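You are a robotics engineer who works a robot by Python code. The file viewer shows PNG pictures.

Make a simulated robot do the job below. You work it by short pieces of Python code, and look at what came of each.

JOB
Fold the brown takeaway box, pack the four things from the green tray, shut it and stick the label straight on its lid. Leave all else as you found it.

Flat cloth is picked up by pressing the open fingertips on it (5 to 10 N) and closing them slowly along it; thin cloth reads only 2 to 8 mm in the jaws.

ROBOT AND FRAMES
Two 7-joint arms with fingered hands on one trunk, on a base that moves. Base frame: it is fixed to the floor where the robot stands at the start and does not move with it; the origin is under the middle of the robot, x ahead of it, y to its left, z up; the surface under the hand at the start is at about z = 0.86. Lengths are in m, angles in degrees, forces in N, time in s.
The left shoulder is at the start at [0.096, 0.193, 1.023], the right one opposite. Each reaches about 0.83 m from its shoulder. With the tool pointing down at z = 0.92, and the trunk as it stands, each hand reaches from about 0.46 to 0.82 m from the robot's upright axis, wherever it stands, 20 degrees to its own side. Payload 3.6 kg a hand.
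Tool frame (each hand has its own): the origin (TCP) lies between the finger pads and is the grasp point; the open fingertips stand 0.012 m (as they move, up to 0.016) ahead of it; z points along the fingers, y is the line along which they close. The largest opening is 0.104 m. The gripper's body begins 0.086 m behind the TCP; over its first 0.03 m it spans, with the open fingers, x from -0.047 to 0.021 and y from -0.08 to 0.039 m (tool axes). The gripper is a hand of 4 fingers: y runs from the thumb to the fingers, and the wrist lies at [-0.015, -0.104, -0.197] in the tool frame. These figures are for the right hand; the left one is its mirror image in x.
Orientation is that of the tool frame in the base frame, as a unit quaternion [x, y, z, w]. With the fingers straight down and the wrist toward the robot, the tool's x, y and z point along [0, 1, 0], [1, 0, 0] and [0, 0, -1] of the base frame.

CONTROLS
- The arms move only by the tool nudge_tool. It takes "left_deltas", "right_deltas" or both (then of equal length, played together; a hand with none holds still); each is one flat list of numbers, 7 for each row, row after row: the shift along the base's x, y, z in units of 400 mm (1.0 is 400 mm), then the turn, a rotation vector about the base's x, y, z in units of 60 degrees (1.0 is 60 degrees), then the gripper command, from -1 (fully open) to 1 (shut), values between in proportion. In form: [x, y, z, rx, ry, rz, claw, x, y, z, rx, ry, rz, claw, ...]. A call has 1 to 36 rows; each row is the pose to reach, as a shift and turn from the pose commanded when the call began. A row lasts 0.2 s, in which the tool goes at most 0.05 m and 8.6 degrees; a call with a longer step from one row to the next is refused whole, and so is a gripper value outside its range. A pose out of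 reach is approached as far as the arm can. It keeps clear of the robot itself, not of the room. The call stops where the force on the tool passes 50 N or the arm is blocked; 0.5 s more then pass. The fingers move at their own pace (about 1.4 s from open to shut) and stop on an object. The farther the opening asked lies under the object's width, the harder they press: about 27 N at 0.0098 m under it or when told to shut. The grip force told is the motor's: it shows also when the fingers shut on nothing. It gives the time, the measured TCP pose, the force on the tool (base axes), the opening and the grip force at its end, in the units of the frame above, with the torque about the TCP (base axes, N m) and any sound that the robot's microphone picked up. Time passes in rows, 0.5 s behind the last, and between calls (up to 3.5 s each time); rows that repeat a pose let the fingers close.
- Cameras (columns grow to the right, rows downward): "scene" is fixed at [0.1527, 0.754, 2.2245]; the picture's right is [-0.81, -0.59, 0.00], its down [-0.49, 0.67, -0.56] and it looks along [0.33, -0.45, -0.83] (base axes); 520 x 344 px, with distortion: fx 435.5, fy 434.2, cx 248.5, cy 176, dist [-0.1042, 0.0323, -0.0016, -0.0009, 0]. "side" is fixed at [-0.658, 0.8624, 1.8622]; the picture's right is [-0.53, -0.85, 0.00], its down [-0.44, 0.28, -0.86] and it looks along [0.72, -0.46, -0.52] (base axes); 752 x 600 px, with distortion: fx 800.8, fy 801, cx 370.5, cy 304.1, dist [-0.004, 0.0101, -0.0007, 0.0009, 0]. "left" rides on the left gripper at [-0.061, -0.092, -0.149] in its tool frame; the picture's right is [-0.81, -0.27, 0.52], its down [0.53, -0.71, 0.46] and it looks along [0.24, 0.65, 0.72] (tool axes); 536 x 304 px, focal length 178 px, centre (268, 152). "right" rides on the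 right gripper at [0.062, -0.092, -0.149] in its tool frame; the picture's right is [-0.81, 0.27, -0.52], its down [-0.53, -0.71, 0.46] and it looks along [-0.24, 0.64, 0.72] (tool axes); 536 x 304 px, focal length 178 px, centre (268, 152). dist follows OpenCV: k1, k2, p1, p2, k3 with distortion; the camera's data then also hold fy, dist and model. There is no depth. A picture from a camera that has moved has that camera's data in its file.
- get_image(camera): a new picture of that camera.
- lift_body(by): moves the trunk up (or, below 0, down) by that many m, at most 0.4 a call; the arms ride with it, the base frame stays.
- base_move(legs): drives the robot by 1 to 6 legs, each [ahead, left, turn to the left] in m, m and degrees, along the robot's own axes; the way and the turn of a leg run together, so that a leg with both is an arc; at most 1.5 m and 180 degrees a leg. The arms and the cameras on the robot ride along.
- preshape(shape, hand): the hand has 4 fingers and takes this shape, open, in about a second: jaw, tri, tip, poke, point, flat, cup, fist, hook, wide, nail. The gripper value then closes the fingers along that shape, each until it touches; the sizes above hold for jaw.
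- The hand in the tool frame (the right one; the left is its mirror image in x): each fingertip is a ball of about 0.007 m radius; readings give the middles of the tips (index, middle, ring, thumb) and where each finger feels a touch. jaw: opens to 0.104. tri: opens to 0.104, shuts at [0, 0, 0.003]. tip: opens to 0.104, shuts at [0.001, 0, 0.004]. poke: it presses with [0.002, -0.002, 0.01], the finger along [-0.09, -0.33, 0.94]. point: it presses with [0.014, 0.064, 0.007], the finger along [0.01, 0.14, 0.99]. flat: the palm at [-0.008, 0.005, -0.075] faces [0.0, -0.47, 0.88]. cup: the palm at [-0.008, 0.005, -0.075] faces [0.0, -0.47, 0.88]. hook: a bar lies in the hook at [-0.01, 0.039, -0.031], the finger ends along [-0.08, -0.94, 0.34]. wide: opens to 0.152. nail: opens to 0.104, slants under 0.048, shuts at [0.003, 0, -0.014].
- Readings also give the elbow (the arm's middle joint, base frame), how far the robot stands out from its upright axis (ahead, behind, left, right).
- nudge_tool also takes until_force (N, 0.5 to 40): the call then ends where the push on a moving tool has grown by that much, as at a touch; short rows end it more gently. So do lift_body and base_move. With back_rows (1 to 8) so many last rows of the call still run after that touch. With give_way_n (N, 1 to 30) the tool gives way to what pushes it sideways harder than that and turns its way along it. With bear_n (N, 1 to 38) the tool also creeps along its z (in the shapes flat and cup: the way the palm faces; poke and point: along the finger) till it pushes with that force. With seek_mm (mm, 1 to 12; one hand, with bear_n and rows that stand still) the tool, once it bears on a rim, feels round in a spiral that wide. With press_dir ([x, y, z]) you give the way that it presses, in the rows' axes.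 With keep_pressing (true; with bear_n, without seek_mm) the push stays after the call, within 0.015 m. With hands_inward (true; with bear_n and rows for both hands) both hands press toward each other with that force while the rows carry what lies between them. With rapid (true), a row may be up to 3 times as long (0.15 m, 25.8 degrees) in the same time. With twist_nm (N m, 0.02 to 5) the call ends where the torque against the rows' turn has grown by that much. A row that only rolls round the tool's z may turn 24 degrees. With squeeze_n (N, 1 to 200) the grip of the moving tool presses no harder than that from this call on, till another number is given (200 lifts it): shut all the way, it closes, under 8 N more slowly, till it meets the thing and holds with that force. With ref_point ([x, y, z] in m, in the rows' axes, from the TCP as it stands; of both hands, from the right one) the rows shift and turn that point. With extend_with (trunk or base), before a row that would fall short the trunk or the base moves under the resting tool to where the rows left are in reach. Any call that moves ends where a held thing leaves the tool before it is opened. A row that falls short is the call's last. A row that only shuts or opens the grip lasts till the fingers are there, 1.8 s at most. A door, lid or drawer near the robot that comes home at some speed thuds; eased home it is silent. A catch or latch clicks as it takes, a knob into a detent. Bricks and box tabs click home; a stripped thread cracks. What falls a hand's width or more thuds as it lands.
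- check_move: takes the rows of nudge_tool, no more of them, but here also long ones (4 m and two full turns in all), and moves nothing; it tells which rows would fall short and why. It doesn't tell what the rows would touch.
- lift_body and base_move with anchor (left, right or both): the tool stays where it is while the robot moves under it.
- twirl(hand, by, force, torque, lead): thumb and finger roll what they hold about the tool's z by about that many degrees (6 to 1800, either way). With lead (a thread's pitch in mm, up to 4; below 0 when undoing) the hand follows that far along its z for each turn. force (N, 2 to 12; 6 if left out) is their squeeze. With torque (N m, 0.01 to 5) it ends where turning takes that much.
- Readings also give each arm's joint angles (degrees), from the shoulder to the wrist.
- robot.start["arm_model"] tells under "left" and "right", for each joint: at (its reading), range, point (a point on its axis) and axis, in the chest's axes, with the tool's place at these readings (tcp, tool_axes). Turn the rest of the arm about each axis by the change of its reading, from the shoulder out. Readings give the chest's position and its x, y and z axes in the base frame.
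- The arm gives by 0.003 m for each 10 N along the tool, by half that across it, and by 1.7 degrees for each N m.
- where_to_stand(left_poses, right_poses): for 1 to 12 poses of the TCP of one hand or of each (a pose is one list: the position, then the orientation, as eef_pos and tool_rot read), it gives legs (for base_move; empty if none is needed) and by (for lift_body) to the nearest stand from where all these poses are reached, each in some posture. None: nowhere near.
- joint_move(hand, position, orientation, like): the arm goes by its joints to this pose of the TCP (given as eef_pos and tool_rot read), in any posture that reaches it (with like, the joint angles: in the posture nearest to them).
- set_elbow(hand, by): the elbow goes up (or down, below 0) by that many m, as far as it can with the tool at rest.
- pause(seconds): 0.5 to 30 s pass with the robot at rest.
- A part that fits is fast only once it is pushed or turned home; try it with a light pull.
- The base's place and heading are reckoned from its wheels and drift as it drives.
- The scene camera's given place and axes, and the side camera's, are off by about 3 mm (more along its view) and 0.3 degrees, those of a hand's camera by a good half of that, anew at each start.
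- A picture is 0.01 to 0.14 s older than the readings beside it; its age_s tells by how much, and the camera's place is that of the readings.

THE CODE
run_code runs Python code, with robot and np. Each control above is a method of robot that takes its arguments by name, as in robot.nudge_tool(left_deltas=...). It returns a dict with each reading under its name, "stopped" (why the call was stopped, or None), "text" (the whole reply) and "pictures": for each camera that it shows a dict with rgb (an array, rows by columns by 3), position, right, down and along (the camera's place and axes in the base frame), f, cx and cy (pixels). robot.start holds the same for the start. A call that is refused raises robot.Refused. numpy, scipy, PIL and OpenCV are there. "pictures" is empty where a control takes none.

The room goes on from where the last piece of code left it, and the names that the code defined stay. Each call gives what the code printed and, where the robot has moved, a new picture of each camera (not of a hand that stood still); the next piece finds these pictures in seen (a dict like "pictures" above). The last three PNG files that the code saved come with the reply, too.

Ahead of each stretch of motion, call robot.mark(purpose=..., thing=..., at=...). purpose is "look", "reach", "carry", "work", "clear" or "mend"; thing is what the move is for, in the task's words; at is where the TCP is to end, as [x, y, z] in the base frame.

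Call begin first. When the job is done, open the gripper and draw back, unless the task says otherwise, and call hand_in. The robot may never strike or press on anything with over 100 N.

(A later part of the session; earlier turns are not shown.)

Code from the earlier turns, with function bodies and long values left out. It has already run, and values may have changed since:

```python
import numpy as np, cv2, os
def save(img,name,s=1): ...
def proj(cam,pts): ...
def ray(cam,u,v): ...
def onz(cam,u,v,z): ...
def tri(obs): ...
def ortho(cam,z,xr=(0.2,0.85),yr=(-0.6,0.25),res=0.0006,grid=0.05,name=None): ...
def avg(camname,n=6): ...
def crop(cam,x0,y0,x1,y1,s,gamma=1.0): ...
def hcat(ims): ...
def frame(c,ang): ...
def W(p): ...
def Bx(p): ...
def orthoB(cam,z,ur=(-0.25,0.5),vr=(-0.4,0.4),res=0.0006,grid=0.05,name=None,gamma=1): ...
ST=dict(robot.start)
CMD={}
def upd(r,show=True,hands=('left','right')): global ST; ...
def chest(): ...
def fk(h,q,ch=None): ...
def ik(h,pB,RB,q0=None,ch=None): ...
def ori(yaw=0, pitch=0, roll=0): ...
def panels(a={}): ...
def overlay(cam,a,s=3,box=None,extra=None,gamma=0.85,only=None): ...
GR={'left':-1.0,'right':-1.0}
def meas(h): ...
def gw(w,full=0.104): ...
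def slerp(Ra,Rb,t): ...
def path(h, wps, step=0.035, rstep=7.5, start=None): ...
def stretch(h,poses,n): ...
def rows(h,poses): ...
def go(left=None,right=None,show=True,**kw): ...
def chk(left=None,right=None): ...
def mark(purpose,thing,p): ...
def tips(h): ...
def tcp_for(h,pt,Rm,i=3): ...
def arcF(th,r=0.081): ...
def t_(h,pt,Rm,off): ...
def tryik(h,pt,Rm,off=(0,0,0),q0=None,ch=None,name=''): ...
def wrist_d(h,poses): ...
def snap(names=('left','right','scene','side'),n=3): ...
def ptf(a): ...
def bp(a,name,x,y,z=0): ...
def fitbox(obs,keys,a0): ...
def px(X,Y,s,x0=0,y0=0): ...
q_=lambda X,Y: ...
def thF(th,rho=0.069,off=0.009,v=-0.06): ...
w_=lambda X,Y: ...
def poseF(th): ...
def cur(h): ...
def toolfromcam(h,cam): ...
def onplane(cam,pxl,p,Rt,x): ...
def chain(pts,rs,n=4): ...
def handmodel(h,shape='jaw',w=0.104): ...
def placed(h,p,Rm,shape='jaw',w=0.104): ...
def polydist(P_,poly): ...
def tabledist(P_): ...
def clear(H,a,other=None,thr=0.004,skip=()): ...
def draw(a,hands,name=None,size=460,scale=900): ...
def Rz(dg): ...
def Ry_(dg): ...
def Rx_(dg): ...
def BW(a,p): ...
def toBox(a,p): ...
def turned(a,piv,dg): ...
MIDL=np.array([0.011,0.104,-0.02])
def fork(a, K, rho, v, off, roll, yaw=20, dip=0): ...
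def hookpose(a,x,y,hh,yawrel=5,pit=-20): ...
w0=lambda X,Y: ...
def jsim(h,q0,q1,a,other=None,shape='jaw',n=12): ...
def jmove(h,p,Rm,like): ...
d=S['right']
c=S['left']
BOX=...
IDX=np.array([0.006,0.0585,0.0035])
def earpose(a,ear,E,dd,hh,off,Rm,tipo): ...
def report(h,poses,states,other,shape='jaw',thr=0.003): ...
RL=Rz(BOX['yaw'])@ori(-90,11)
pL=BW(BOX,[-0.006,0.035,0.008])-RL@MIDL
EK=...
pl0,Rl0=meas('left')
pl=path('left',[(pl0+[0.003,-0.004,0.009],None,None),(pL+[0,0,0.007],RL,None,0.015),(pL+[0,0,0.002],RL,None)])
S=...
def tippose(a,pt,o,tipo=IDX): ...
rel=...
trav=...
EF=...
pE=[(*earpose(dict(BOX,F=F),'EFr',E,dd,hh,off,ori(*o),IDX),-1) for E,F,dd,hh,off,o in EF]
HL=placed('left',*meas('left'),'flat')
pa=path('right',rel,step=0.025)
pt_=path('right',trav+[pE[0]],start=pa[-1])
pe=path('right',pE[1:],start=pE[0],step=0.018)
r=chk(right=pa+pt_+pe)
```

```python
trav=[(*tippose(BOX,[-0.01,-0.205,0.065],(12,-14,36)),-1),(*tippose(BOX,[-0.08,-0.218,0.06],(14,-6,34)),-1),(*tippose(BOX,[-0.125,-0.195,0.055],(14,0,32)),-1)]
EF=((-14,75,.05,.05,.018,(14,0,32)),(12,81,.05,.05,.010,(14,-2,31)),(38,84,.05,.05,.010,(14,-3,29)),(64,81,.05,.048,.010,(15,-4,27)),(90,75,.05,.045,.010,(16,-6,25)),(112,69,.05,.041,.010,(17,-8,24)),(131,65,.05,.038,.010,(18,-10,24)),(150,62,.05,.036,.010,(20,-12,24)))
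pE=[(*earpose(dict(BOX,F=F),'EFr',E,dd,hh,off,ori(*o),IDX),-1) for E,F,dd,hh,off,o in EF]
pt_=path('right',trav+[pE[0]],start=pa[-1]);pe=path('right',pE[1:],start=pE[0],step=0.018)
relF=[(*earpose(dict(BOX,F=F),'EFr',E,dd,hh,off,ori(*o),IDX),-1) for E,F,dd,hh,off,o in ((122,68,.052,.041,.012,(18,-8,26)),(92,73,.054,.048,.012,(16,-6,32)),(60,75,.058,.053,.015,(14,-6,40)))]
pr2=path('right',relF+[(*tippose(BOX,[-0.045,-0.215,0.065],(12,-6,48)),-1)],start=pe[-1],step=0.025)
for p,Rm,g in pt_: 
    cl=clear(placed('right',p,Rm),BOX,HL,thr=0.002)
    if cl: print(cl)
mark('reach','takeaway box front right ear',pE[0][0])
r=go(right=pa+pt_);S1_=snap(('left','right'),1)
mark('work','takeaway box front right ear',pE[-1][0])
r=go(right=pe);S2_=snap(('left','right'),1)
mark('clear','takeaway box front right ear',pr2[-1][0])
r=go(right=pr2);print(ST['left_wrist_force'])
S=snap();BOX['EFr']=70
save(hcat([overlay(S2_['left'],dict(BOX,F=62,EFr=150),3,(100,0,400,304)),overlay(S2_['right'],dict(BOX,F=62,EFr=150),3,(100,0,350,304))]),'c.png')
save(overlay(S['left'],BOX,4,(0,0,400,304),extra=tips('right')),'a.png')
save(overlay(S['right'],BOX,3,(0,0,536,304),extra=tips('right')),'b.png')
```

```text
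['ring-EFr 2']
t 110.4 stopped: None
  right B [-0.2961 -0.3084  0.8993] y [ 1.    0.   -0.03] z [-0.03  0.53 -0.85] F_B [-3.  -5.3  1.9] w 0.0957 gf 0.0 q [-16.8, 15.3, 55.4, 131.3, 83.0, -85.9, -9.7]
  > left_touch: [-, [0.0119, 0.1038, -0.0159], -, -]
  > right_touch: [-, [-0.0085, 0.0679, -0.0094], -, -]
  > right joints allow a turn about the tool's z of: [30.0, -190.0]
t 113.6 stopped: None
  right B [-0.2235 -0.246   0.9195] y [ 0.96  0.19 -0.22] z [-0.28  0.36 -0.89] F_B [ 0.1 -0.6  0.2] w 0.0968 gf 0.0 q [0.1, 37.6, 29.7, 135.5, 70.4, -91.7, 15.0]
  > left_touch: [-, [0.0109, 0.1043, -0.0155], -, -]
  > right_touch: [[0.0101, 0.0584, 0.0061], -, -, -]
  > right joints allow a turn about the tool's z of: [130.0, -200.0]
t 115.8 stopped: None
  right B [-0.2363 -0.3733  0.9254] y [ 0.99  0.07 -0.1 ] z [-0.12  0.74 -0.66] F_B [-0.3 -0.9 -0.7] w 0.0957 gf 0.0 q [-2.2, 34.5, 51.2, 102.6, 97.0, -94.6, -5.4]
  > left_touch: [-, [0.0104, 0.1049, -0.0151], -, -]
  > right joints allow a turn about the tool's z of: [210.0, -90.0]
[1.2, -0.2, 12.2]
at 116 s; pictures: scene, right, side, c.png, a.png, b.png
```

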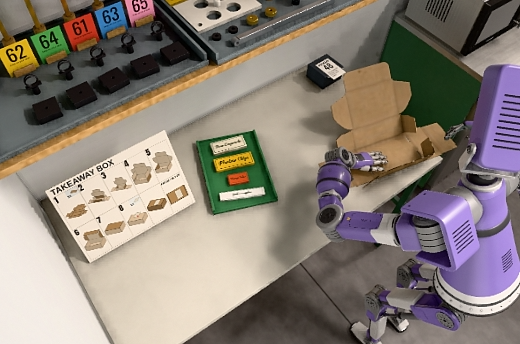

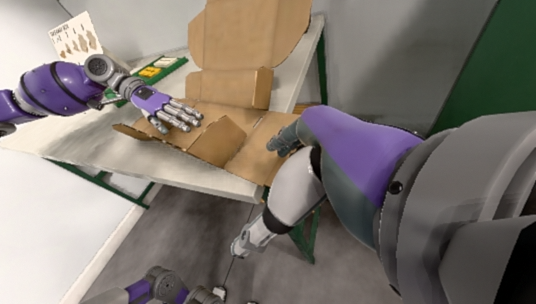

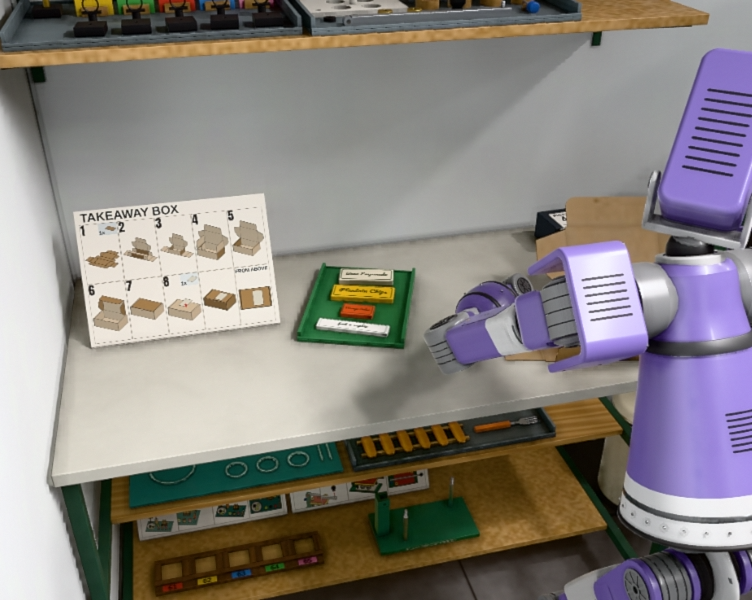

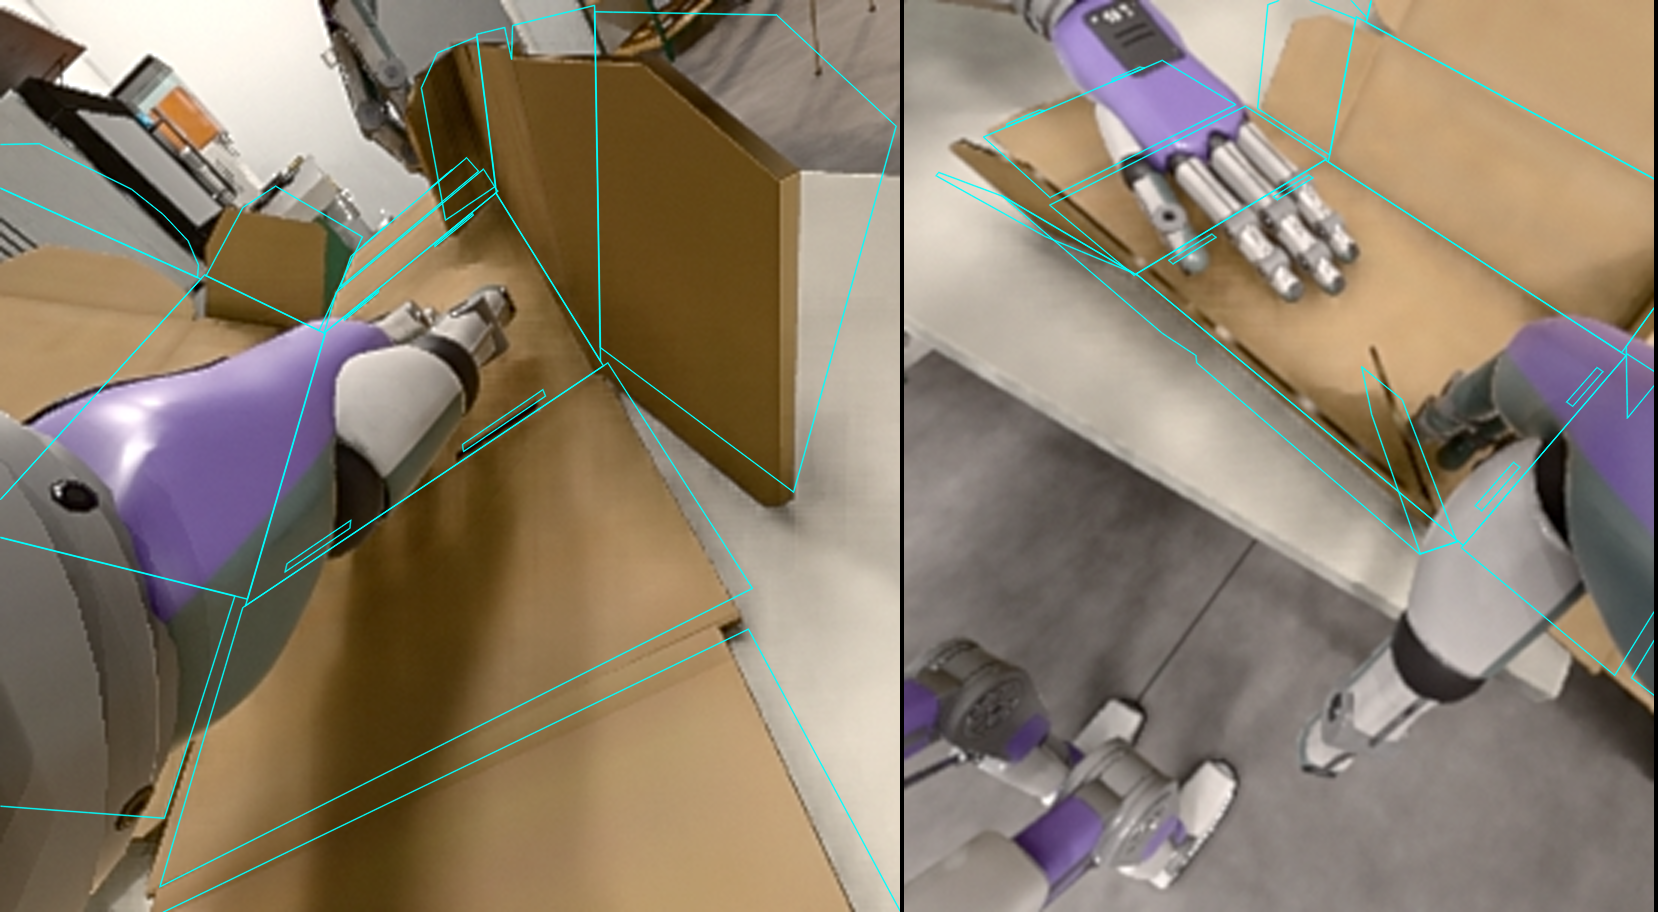

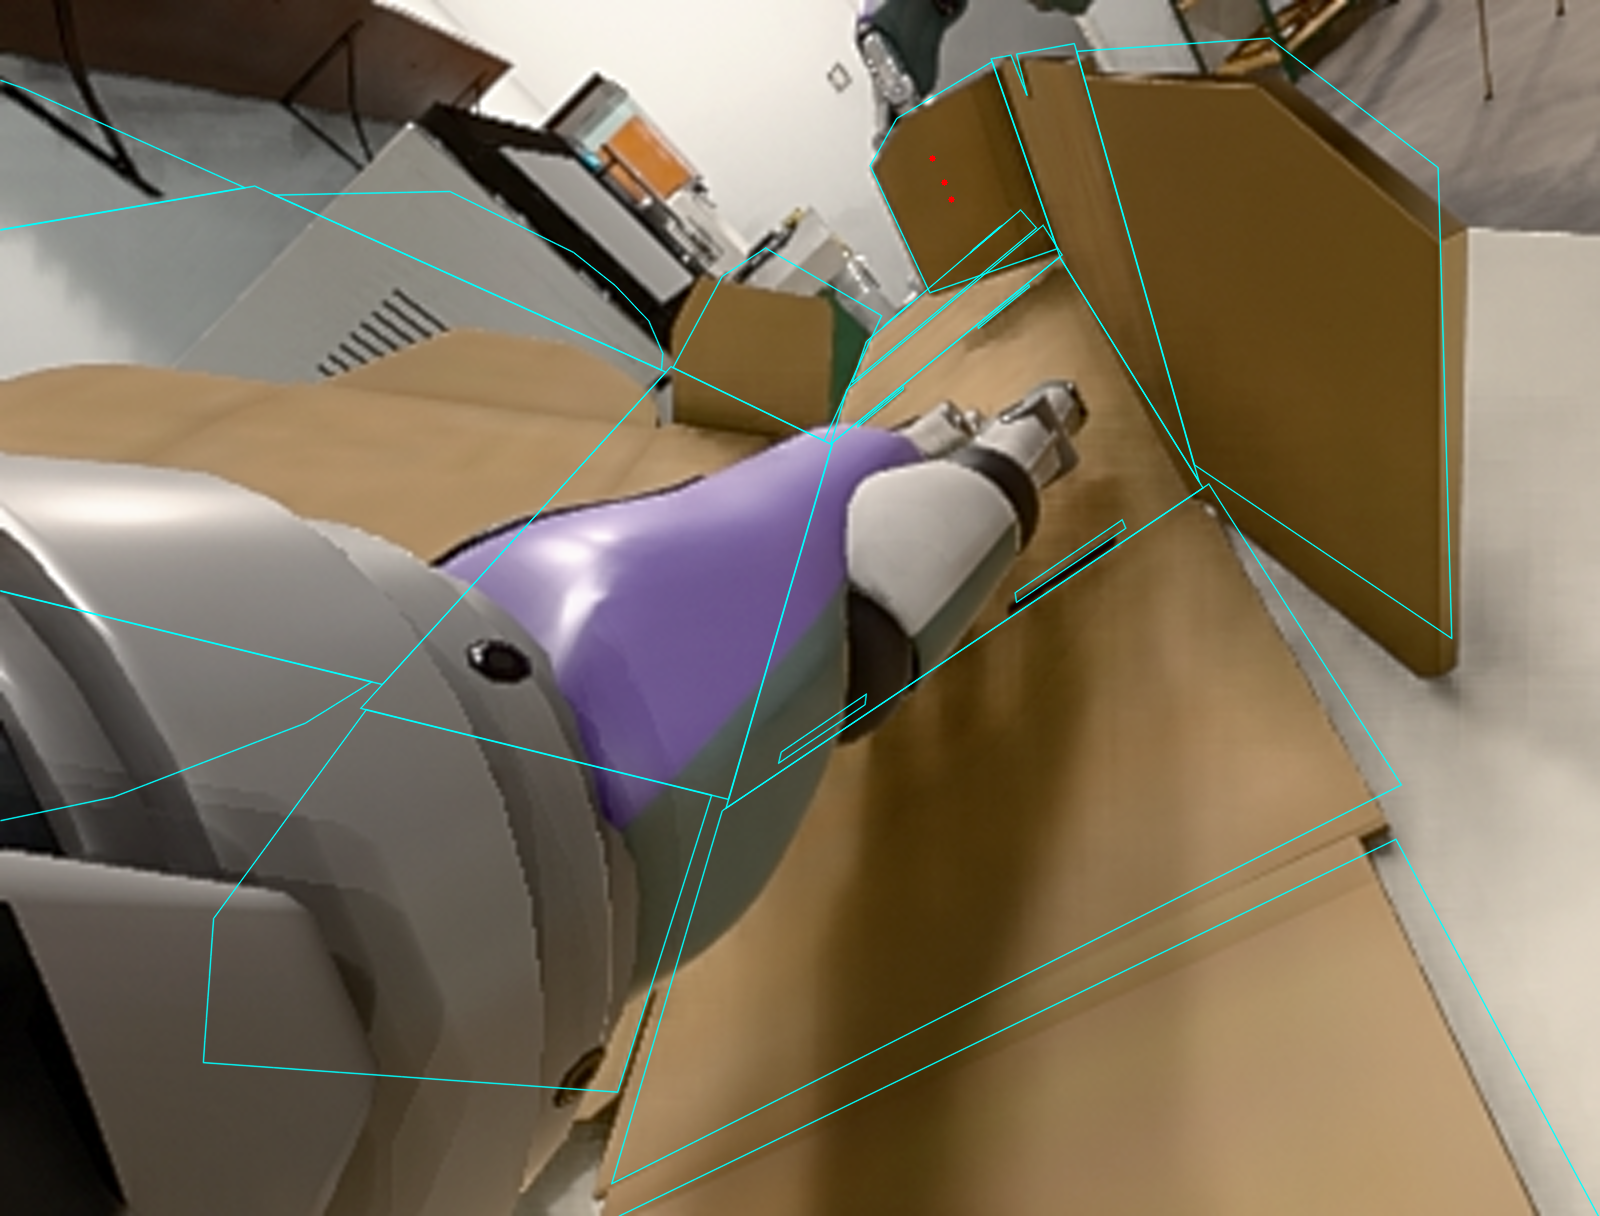

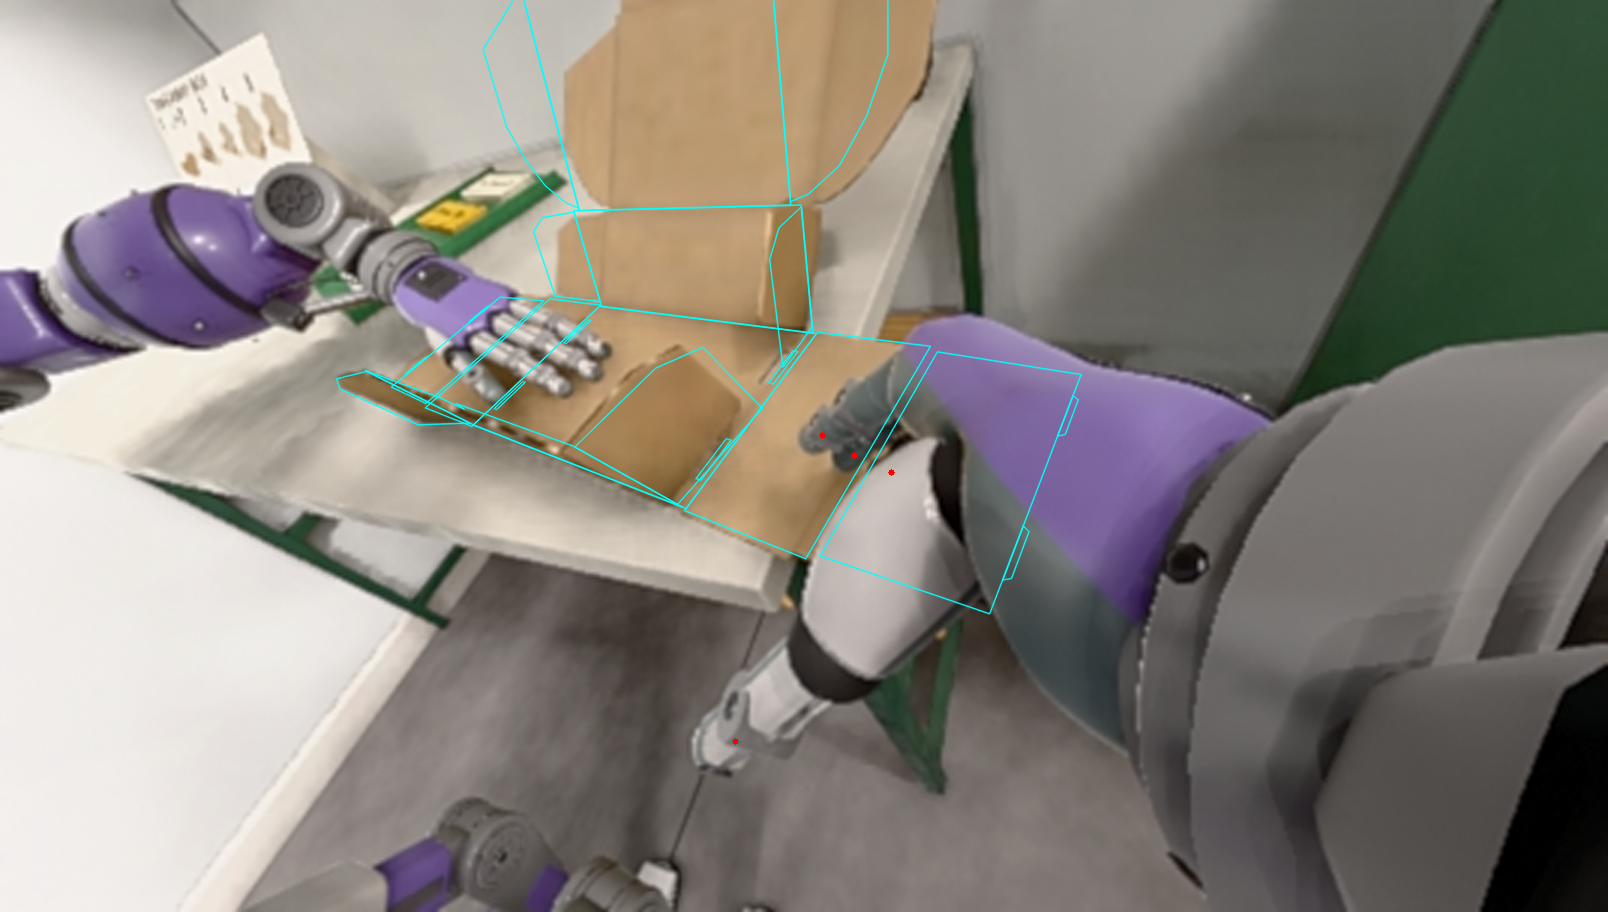

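```python
d=S['right'];c=S['left']
save(crop(d,100,0,330,200,7),'a.png');save(crop(c,140,0,300,130,9),'b.png')
BOX=fitbox([(c,'floor',(-.041,.115),px(1066,572,4)),(c,'Ol',(-.078,.204),px(1390,834,4)),(c,'Ol',(.078,.204),px(596,1195,4)),(c,'L',(.158,-.11),px(660,425,4)),(c,'Wr',(.277,-.181),px(455,328,4)),
 (d,'L',(.158,-.11),px(808,205,3)),(d,'L',(.158,.11),px(610,205,3)),(d,'Wl',(.277,.181),px(565,73,3)),(d,'Or',(-.078,-.204),px(800,560,3)),(d,'floor',(-.078,-.12),px(675,508,3)),
 (c,'EKr',(.141,-.19),px(830,298,4)),(c,'EKr',(.153,-.168),px(700,275,4)),(c,'EFr',(-.141,-.19),px(872,168,4)),(c,'F',(-.158,-.118),px(992,62,4)),(d,'EFr',(-.141,-.19),px(677,345,3)),(d,'F',(-.158,-.118),px(565,447,3)),(d,'EKr',(.153,-.168),px(768,208,3))],['u','v','yaw','K','L','F','EKr','EFr'],BOX)
save(hcat([crop(S1_['left'],0,50,250,150,3),crop(c,0,50,250,150,3)]),'c.png')
```

```text
{'u': -0.0852, 'v': -0.1597, 'yaw': -12.9847, 'K': 63.6882, 'L': -25.5528, 'F': 74.2293, 'EKr': 69.9785, 'EFr': 79.0662} res [ -1.3   1.1  -1.   -1.5  -0.7   1.8   0.6  -9.9   2.   -0.8  -4.1  -0.1  -7.2   1.   -0.2   0.4  -1.3  -0.    0.7   0.5 -20.1 -11.5   2.3   2.4  -2.   -0.2
   1.   -1.5   1.4  -1.5  -0.2   0.2   4.7   3.6]
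at 116 s; pictures: a.png, b.png, c.png
```

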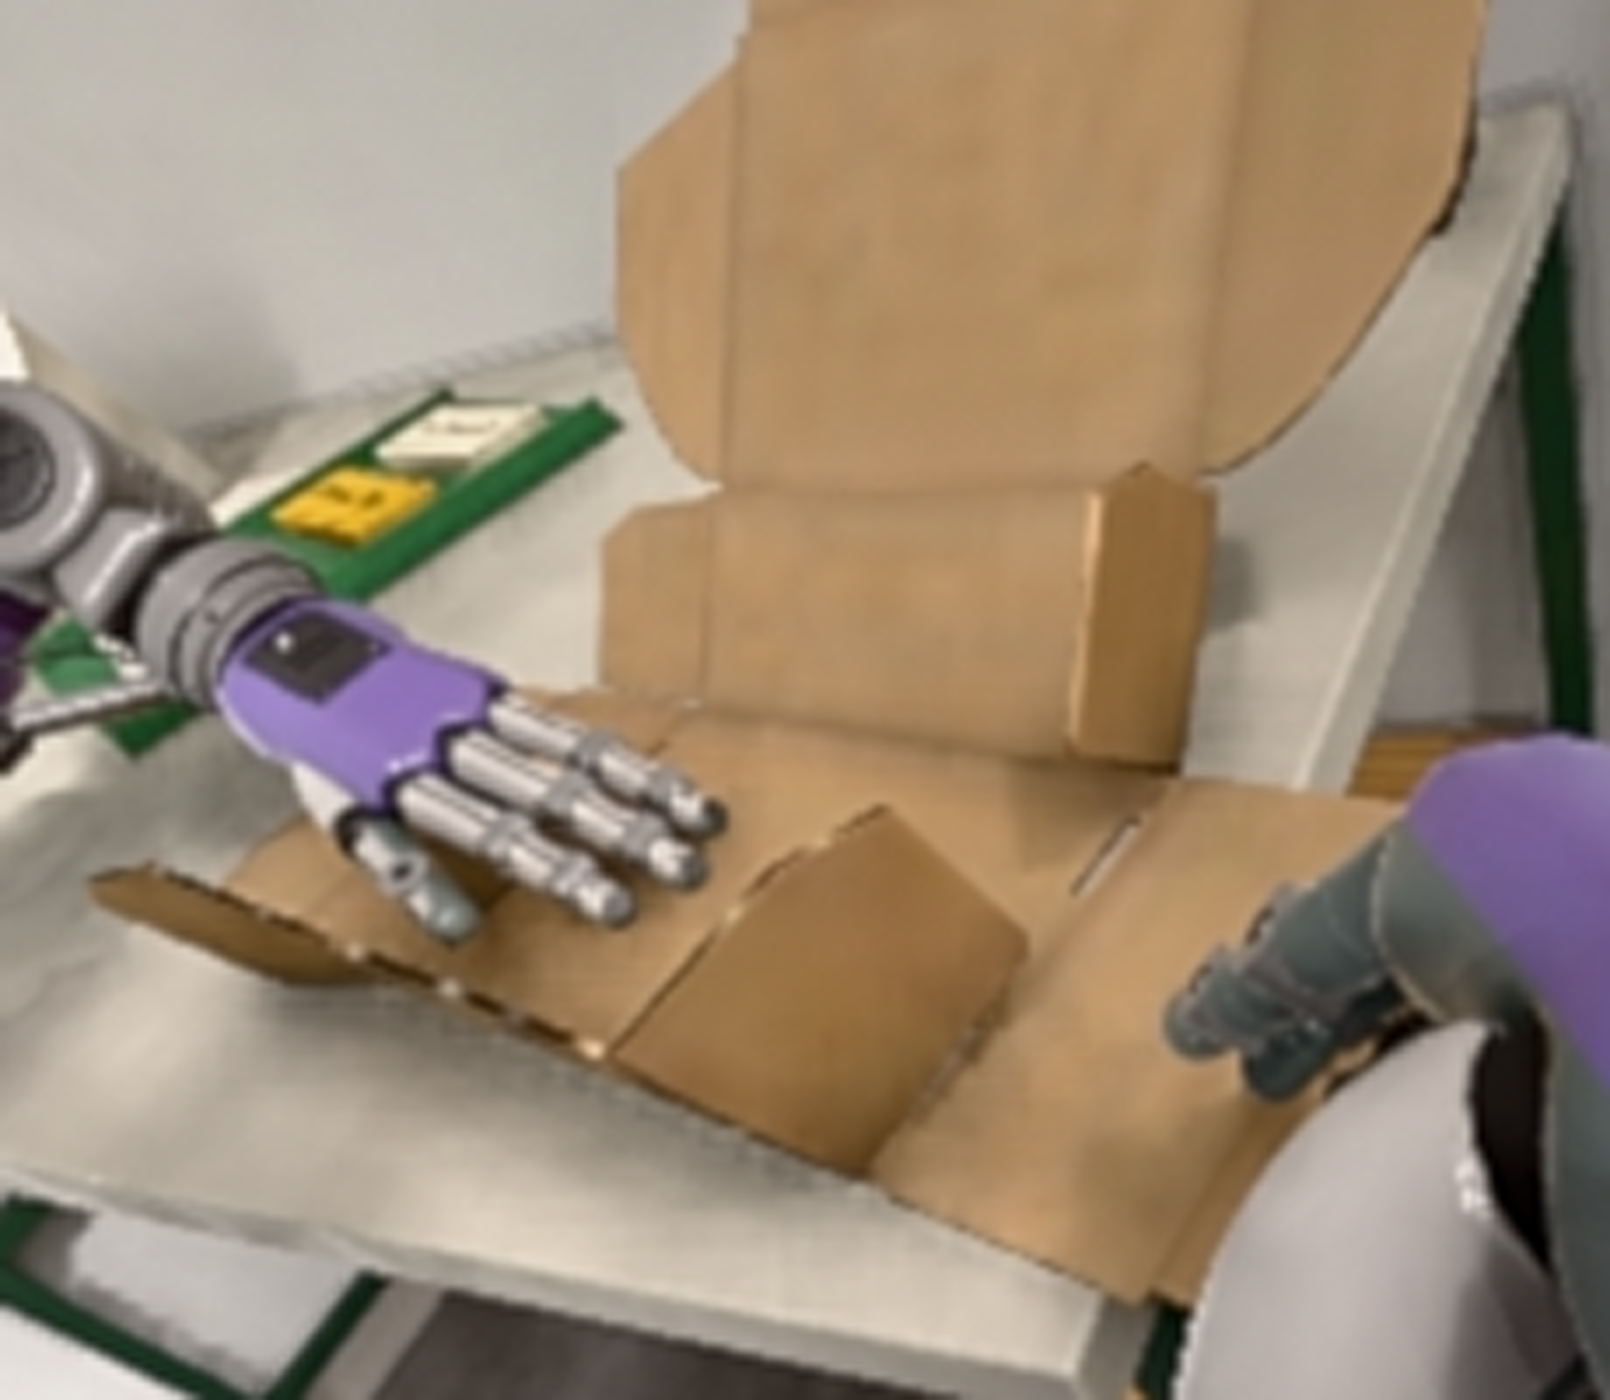

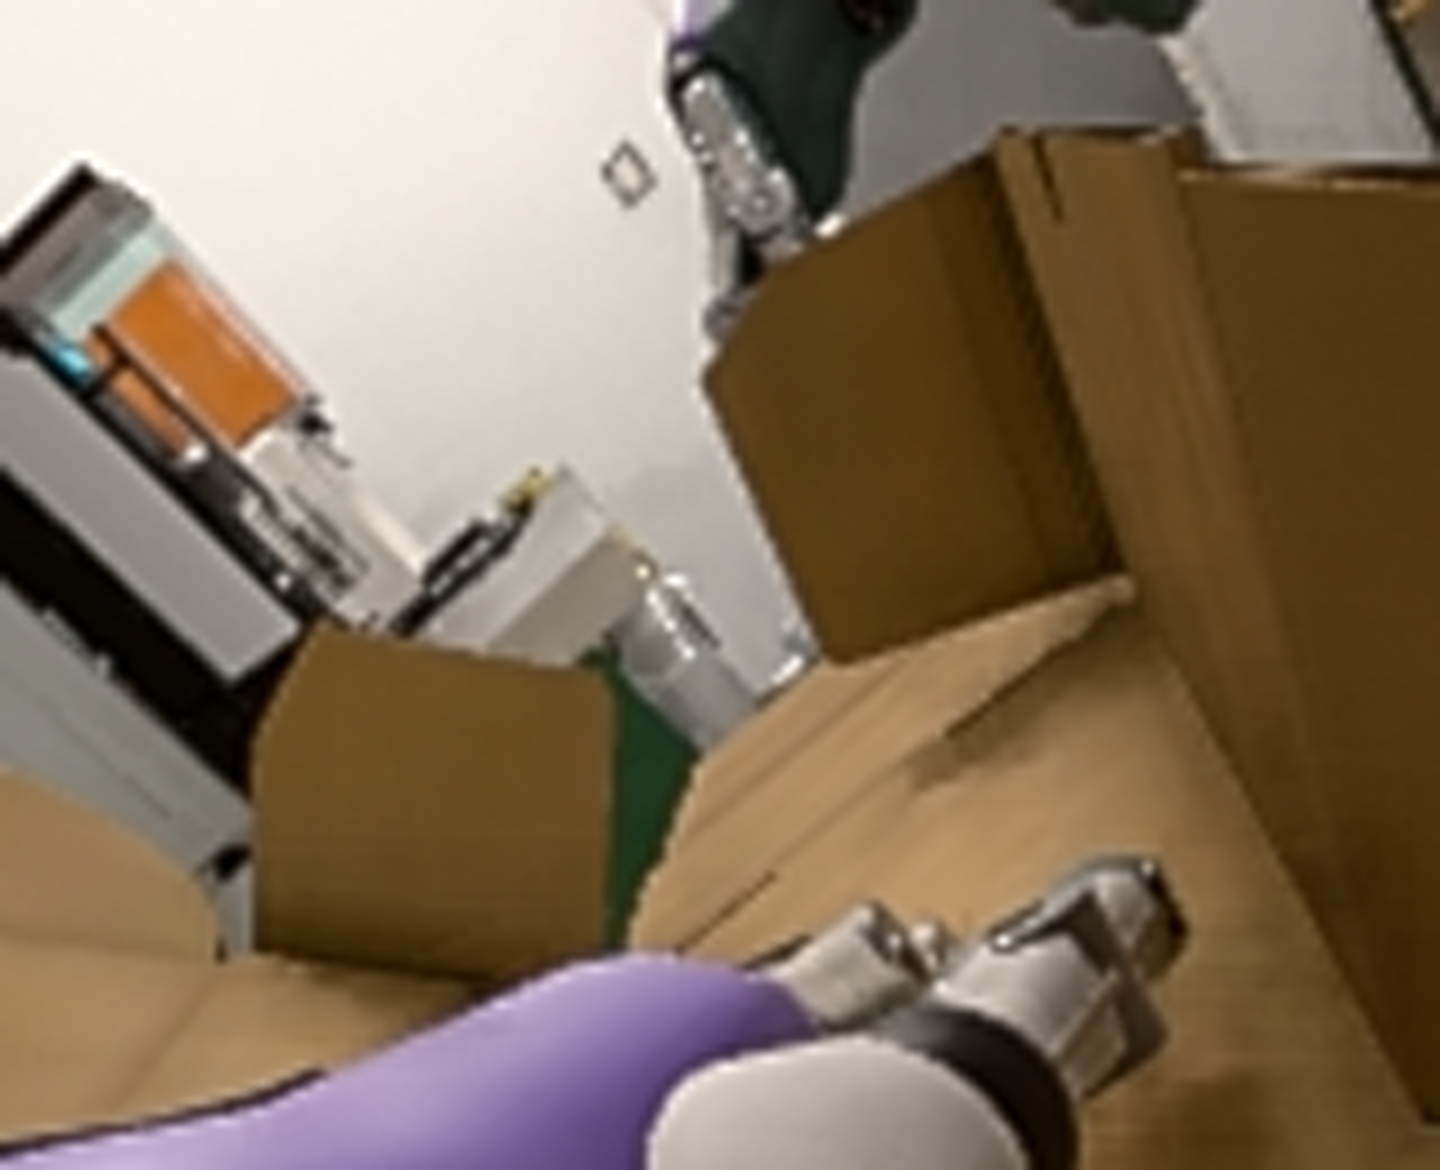

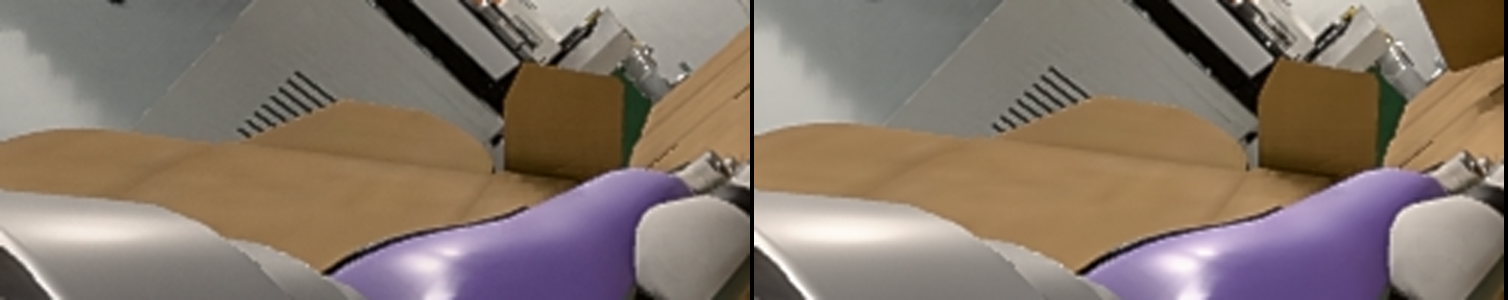

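```python
b_=lambda X,Y:px(X,Y,9,140,0);a_=lambda X,Y:px(X,Y,7,100,0)
BOX=fitbox([(c,'floor',(-.041,.115),px(1066,572,4)),(c,'Ol',(-.078,.204),px(1390,834,4)),(c,'Ol',(.078,.204),px(596,1195,4)),(c,'L',(.158,-.11),b_(220,958)),(c,'Wr',(.277,-.181),px(455,328,4)),
 (d,'L',(.158,-.11),a_(1200,478)),(d,'L',(.158,.11),a_(722,486)),(d,'Wl',(.277,.181),a_(617,172)),(d,'Or',(-.078,-.204),a_(1140,1305)),(d,'floor',(-.078,-.12),a_(868,1178)),(d,'floor',(.078,-.12),a_(1175,775)),
 (c,'EKr',(.141,-.19),b_(315,625)),(c,'EKr',(.153,-.168),b_(255,755)),(c,'EKr',(.081,-.19),b_(615,668)),(c,'EFr',(-.141,-.19),b_(703,378)),(c,'EFr',(-.081,-.19),b_(835,670)),(c,'F',(-.158,-.118),b_(1000,135)),
 (d,'EFr',(-.141,-.19),a_(885,805)),(d,'EFr',(-.081,-.19),a_(1032,940)),(d,'F',(-.158,-.118),a_(605,1058)),(d,'EKr',(.141,-.19),a_(1092,495)),(d,'EKr',(.153,-.168),a_(1143,463))],['u','v','yaw','K','L','F','EKr','EFr'],BOX)
save(overlay(d,BOX,7,(100,0,330,200)),'a.png');save(overlay(c,BOX,9,(140,0,300,130)),'b.png')
```

```text
{'u': -0.0862, 'v': -0.1589, 'yaw': -13.1563, 'K': 47.1991, 'L': 0.7586, 'F': 73.9197, 'EKr': 80.7425, 'EFr': 77.6378} res [-0.5  1.1  0.8 -0.6 -0.4  2.2  1.2  0.5  0.9 -0.3  0.3  1.6  0.6  0.9  0.9 -1.3  1.5  1.   0.8  2.1  2.8  0.6 -0.8 -0.8 -0.3 -4.1 -0.7  0.3 -1.1 -1.3 -0.8
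 -0.7 -1.1 -1.8  0.1 -0.4  0.3 -0.1  0.4 -1.   0.1 -0.8 -0.1 -0.5]
at 116 s; pictures: a.png, b.png
```

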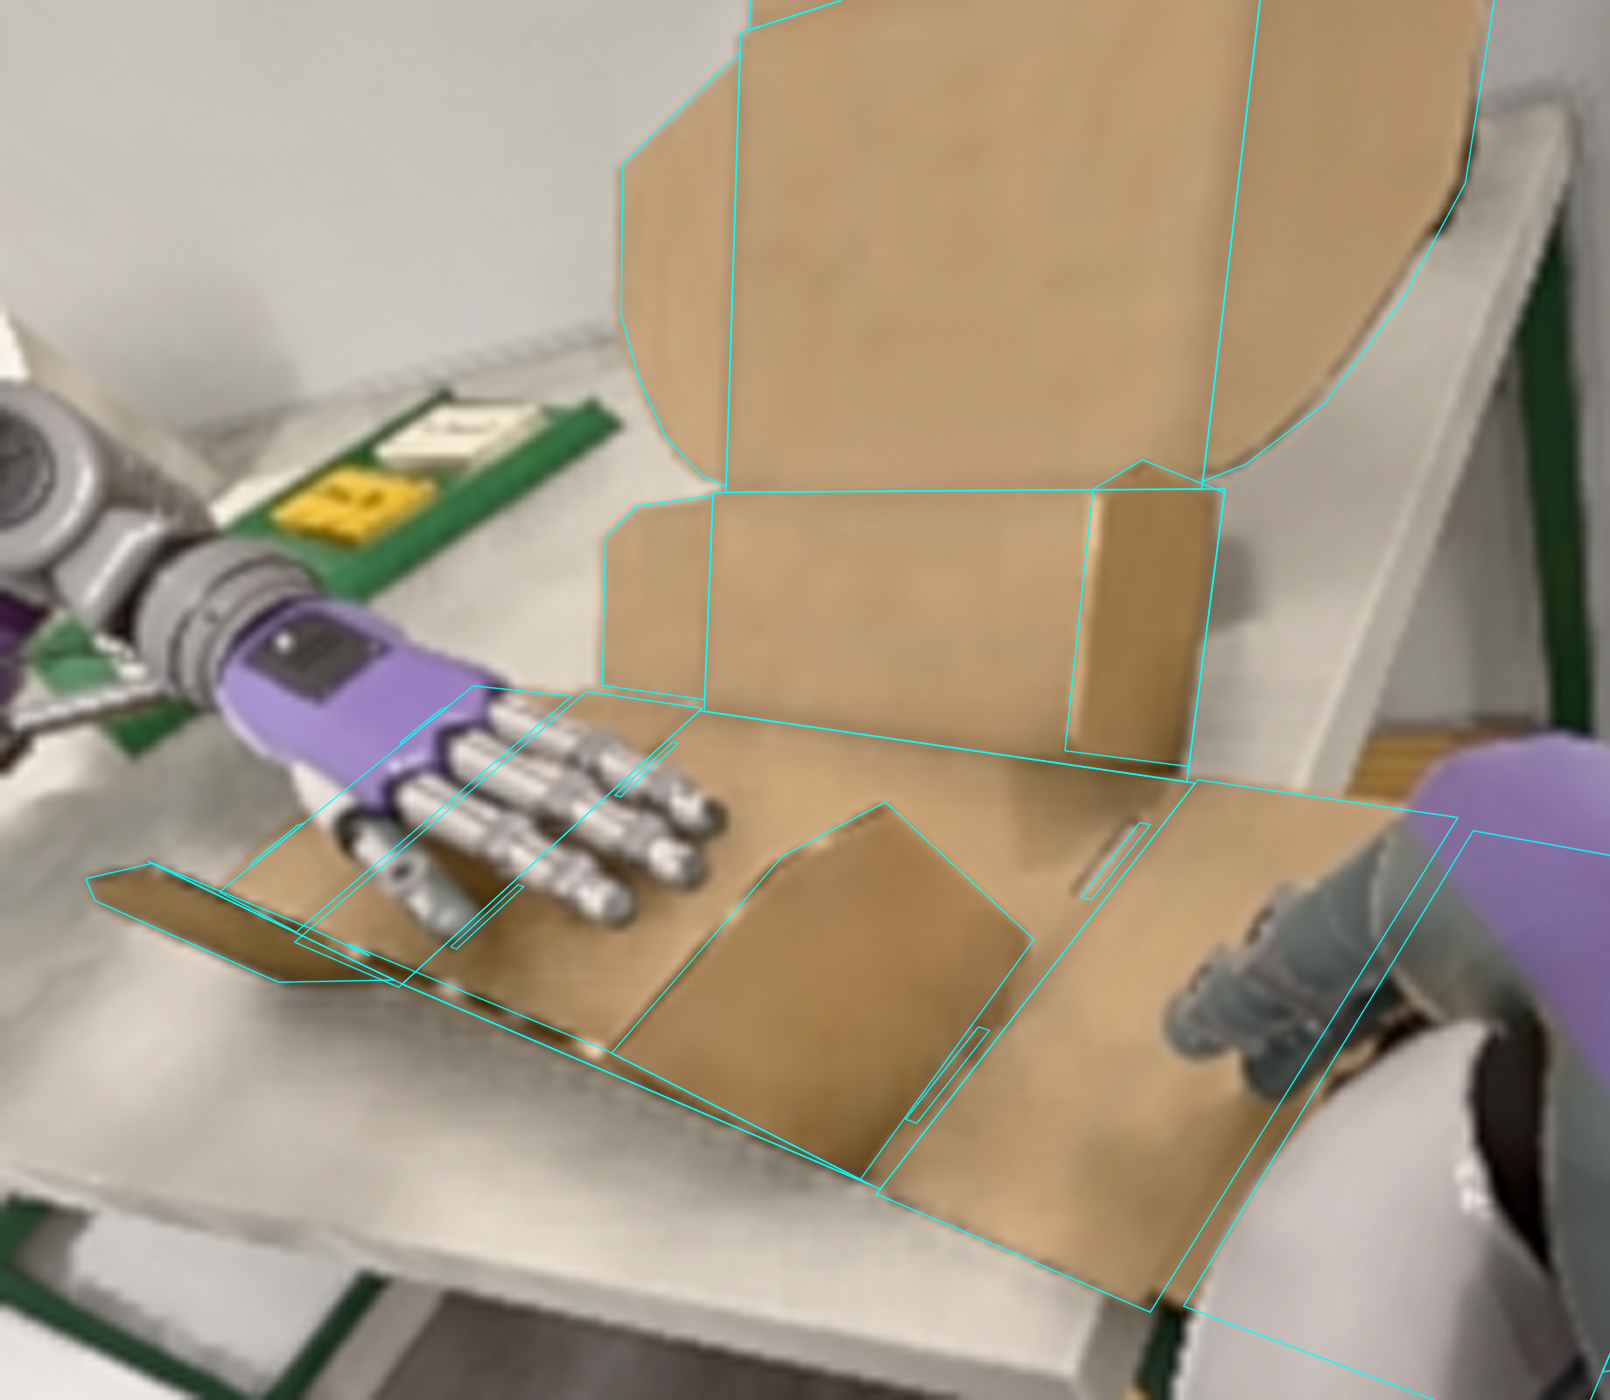

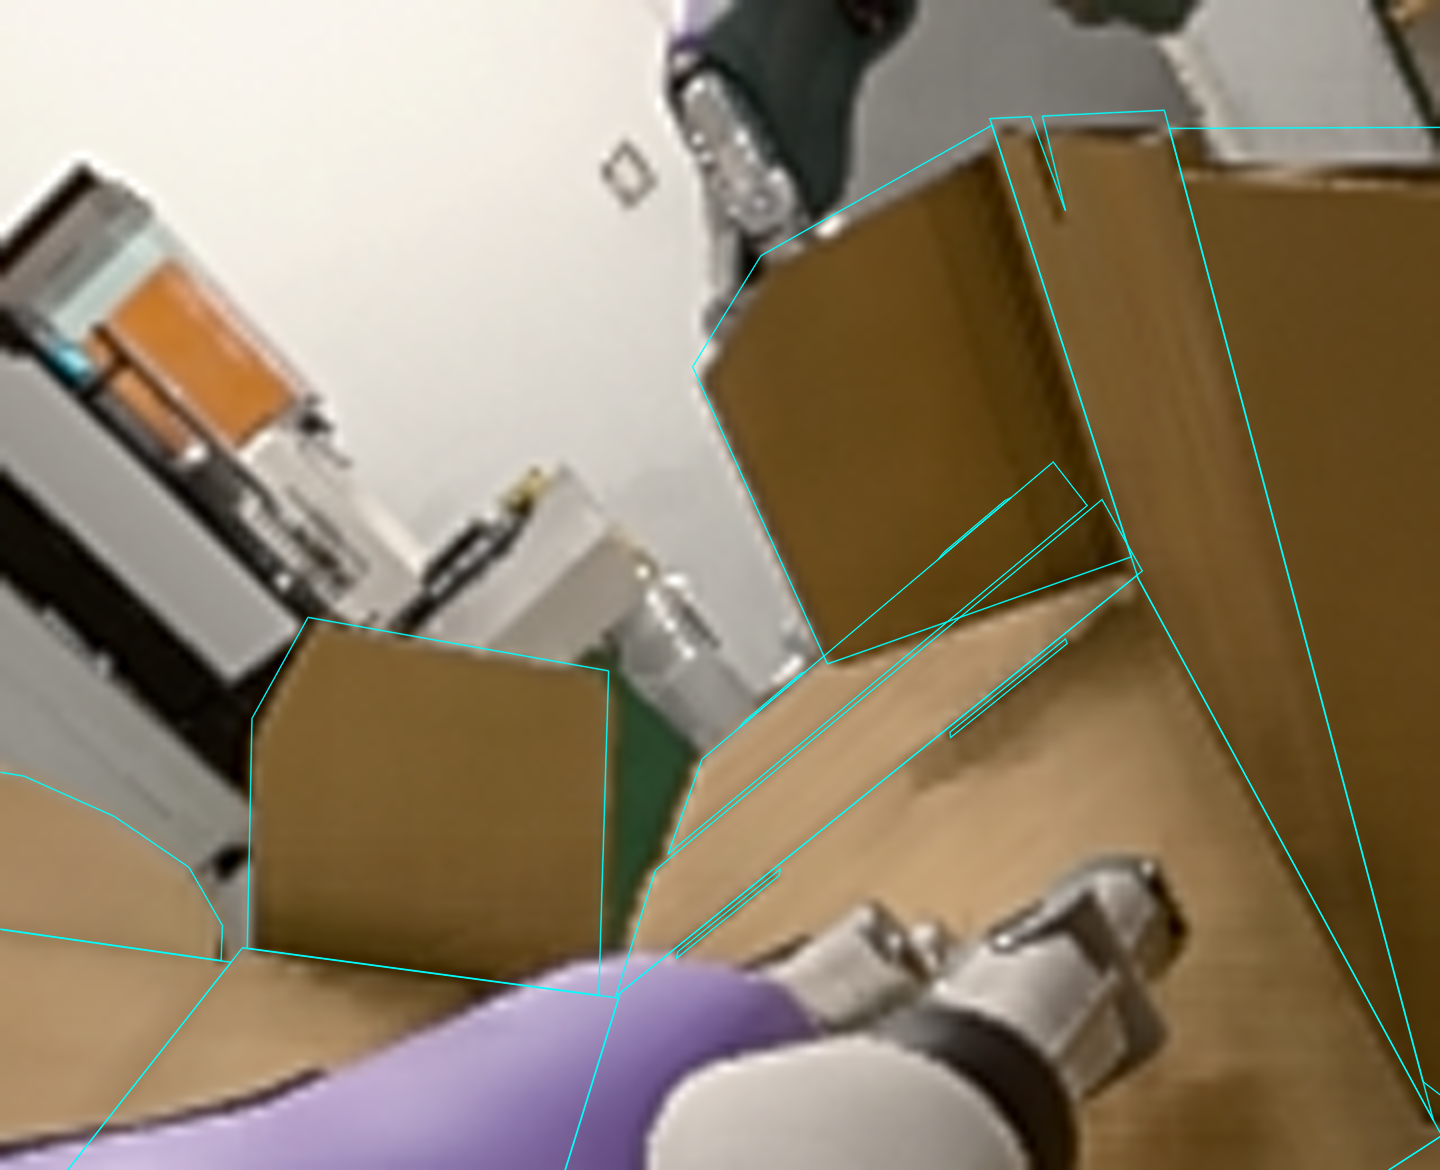

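```python
S=snap()
save(hcat([overlay(S['left'],BOX,2),overlay(S['right'],BOX,2)]),'a.png')
save(crop(S['scene'],0,0,520,344,3,0.85),'b.png')
save(crop(S['side'],0,0,752,600,2,0.85),'c.png')
print(ST['text'])
```

```text
time_s: 115.8
left_eef_pos: [0.3488, -0.3043, 0.8247]
left_tool_rot: [0.961, -0.251, -0.025, 0.11]
left_wrist_force: [1.2, -0.2, 12.2]
left_ft_torque: [-1.2, 0.53, 0.07]
left_grip_width: 0.0961
left_gripper_force: 0.0
left_shape: flat
left_fingertips: [[-0.0123, 0.0957, -0.0247], [0.0111, 0.1063, -0.0199], [0.0326, 0.0973, -0.0237], [-0.0398, 0.0562, -0.0471]]
left_touch: [-, [0.0104, 0.1049, -0.0151], -, -]
left_joint angles: [70.9, 24.3, -67.2, 80.8, 96.7, -58.6, -66.3]
left_elbow: [0.3035, 0.0735, 1.0297]
right_eef_pos: [0.0889, -0.5802, 0.9254]
right_tool_rot: [0.729, 0.546, 0.293, -0.29]
right_wrist_force: [-0.6, -0.8, -0.7]
right_ft_torque: [-0.01, 0.04, 0.01]
right_grip_width: 0.0957
right_gripper_force: 0.0
right_shape: jaw
right_fingertips: [[0.0056, 0.058, 0.0027], [-0.0114, 0.0597, 0.0034], [-0.0283, 0.06, -0.0002], [-0.0001, -0.059, 0.0007]]
right_joint angles: [-2.2, 34.5, 51.2, 102.6, 97.0, -94.6, -5.4]
right_elbow: [-0.2055, -0.4838, 0.9897]
right joints allow a turn about the tool's z of: [210.0, -90.0]
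trunk travel left (down, up): [-0.449, 0.087]
robot x, y, heading: [-0.0589, -0.1234, -17.9]
stands out: [0.539, 0.26, 0.373, 0.615]
chest position: [-0.0212, -0.1349, 1.2289]
chest axes: [[0.8755, -0.2795, -0.3942], [0.304, 0.9527, -0.0004], [0.3757, -0.1195, 0.919]]
at 119 s; pictures: b.png, c.png
```

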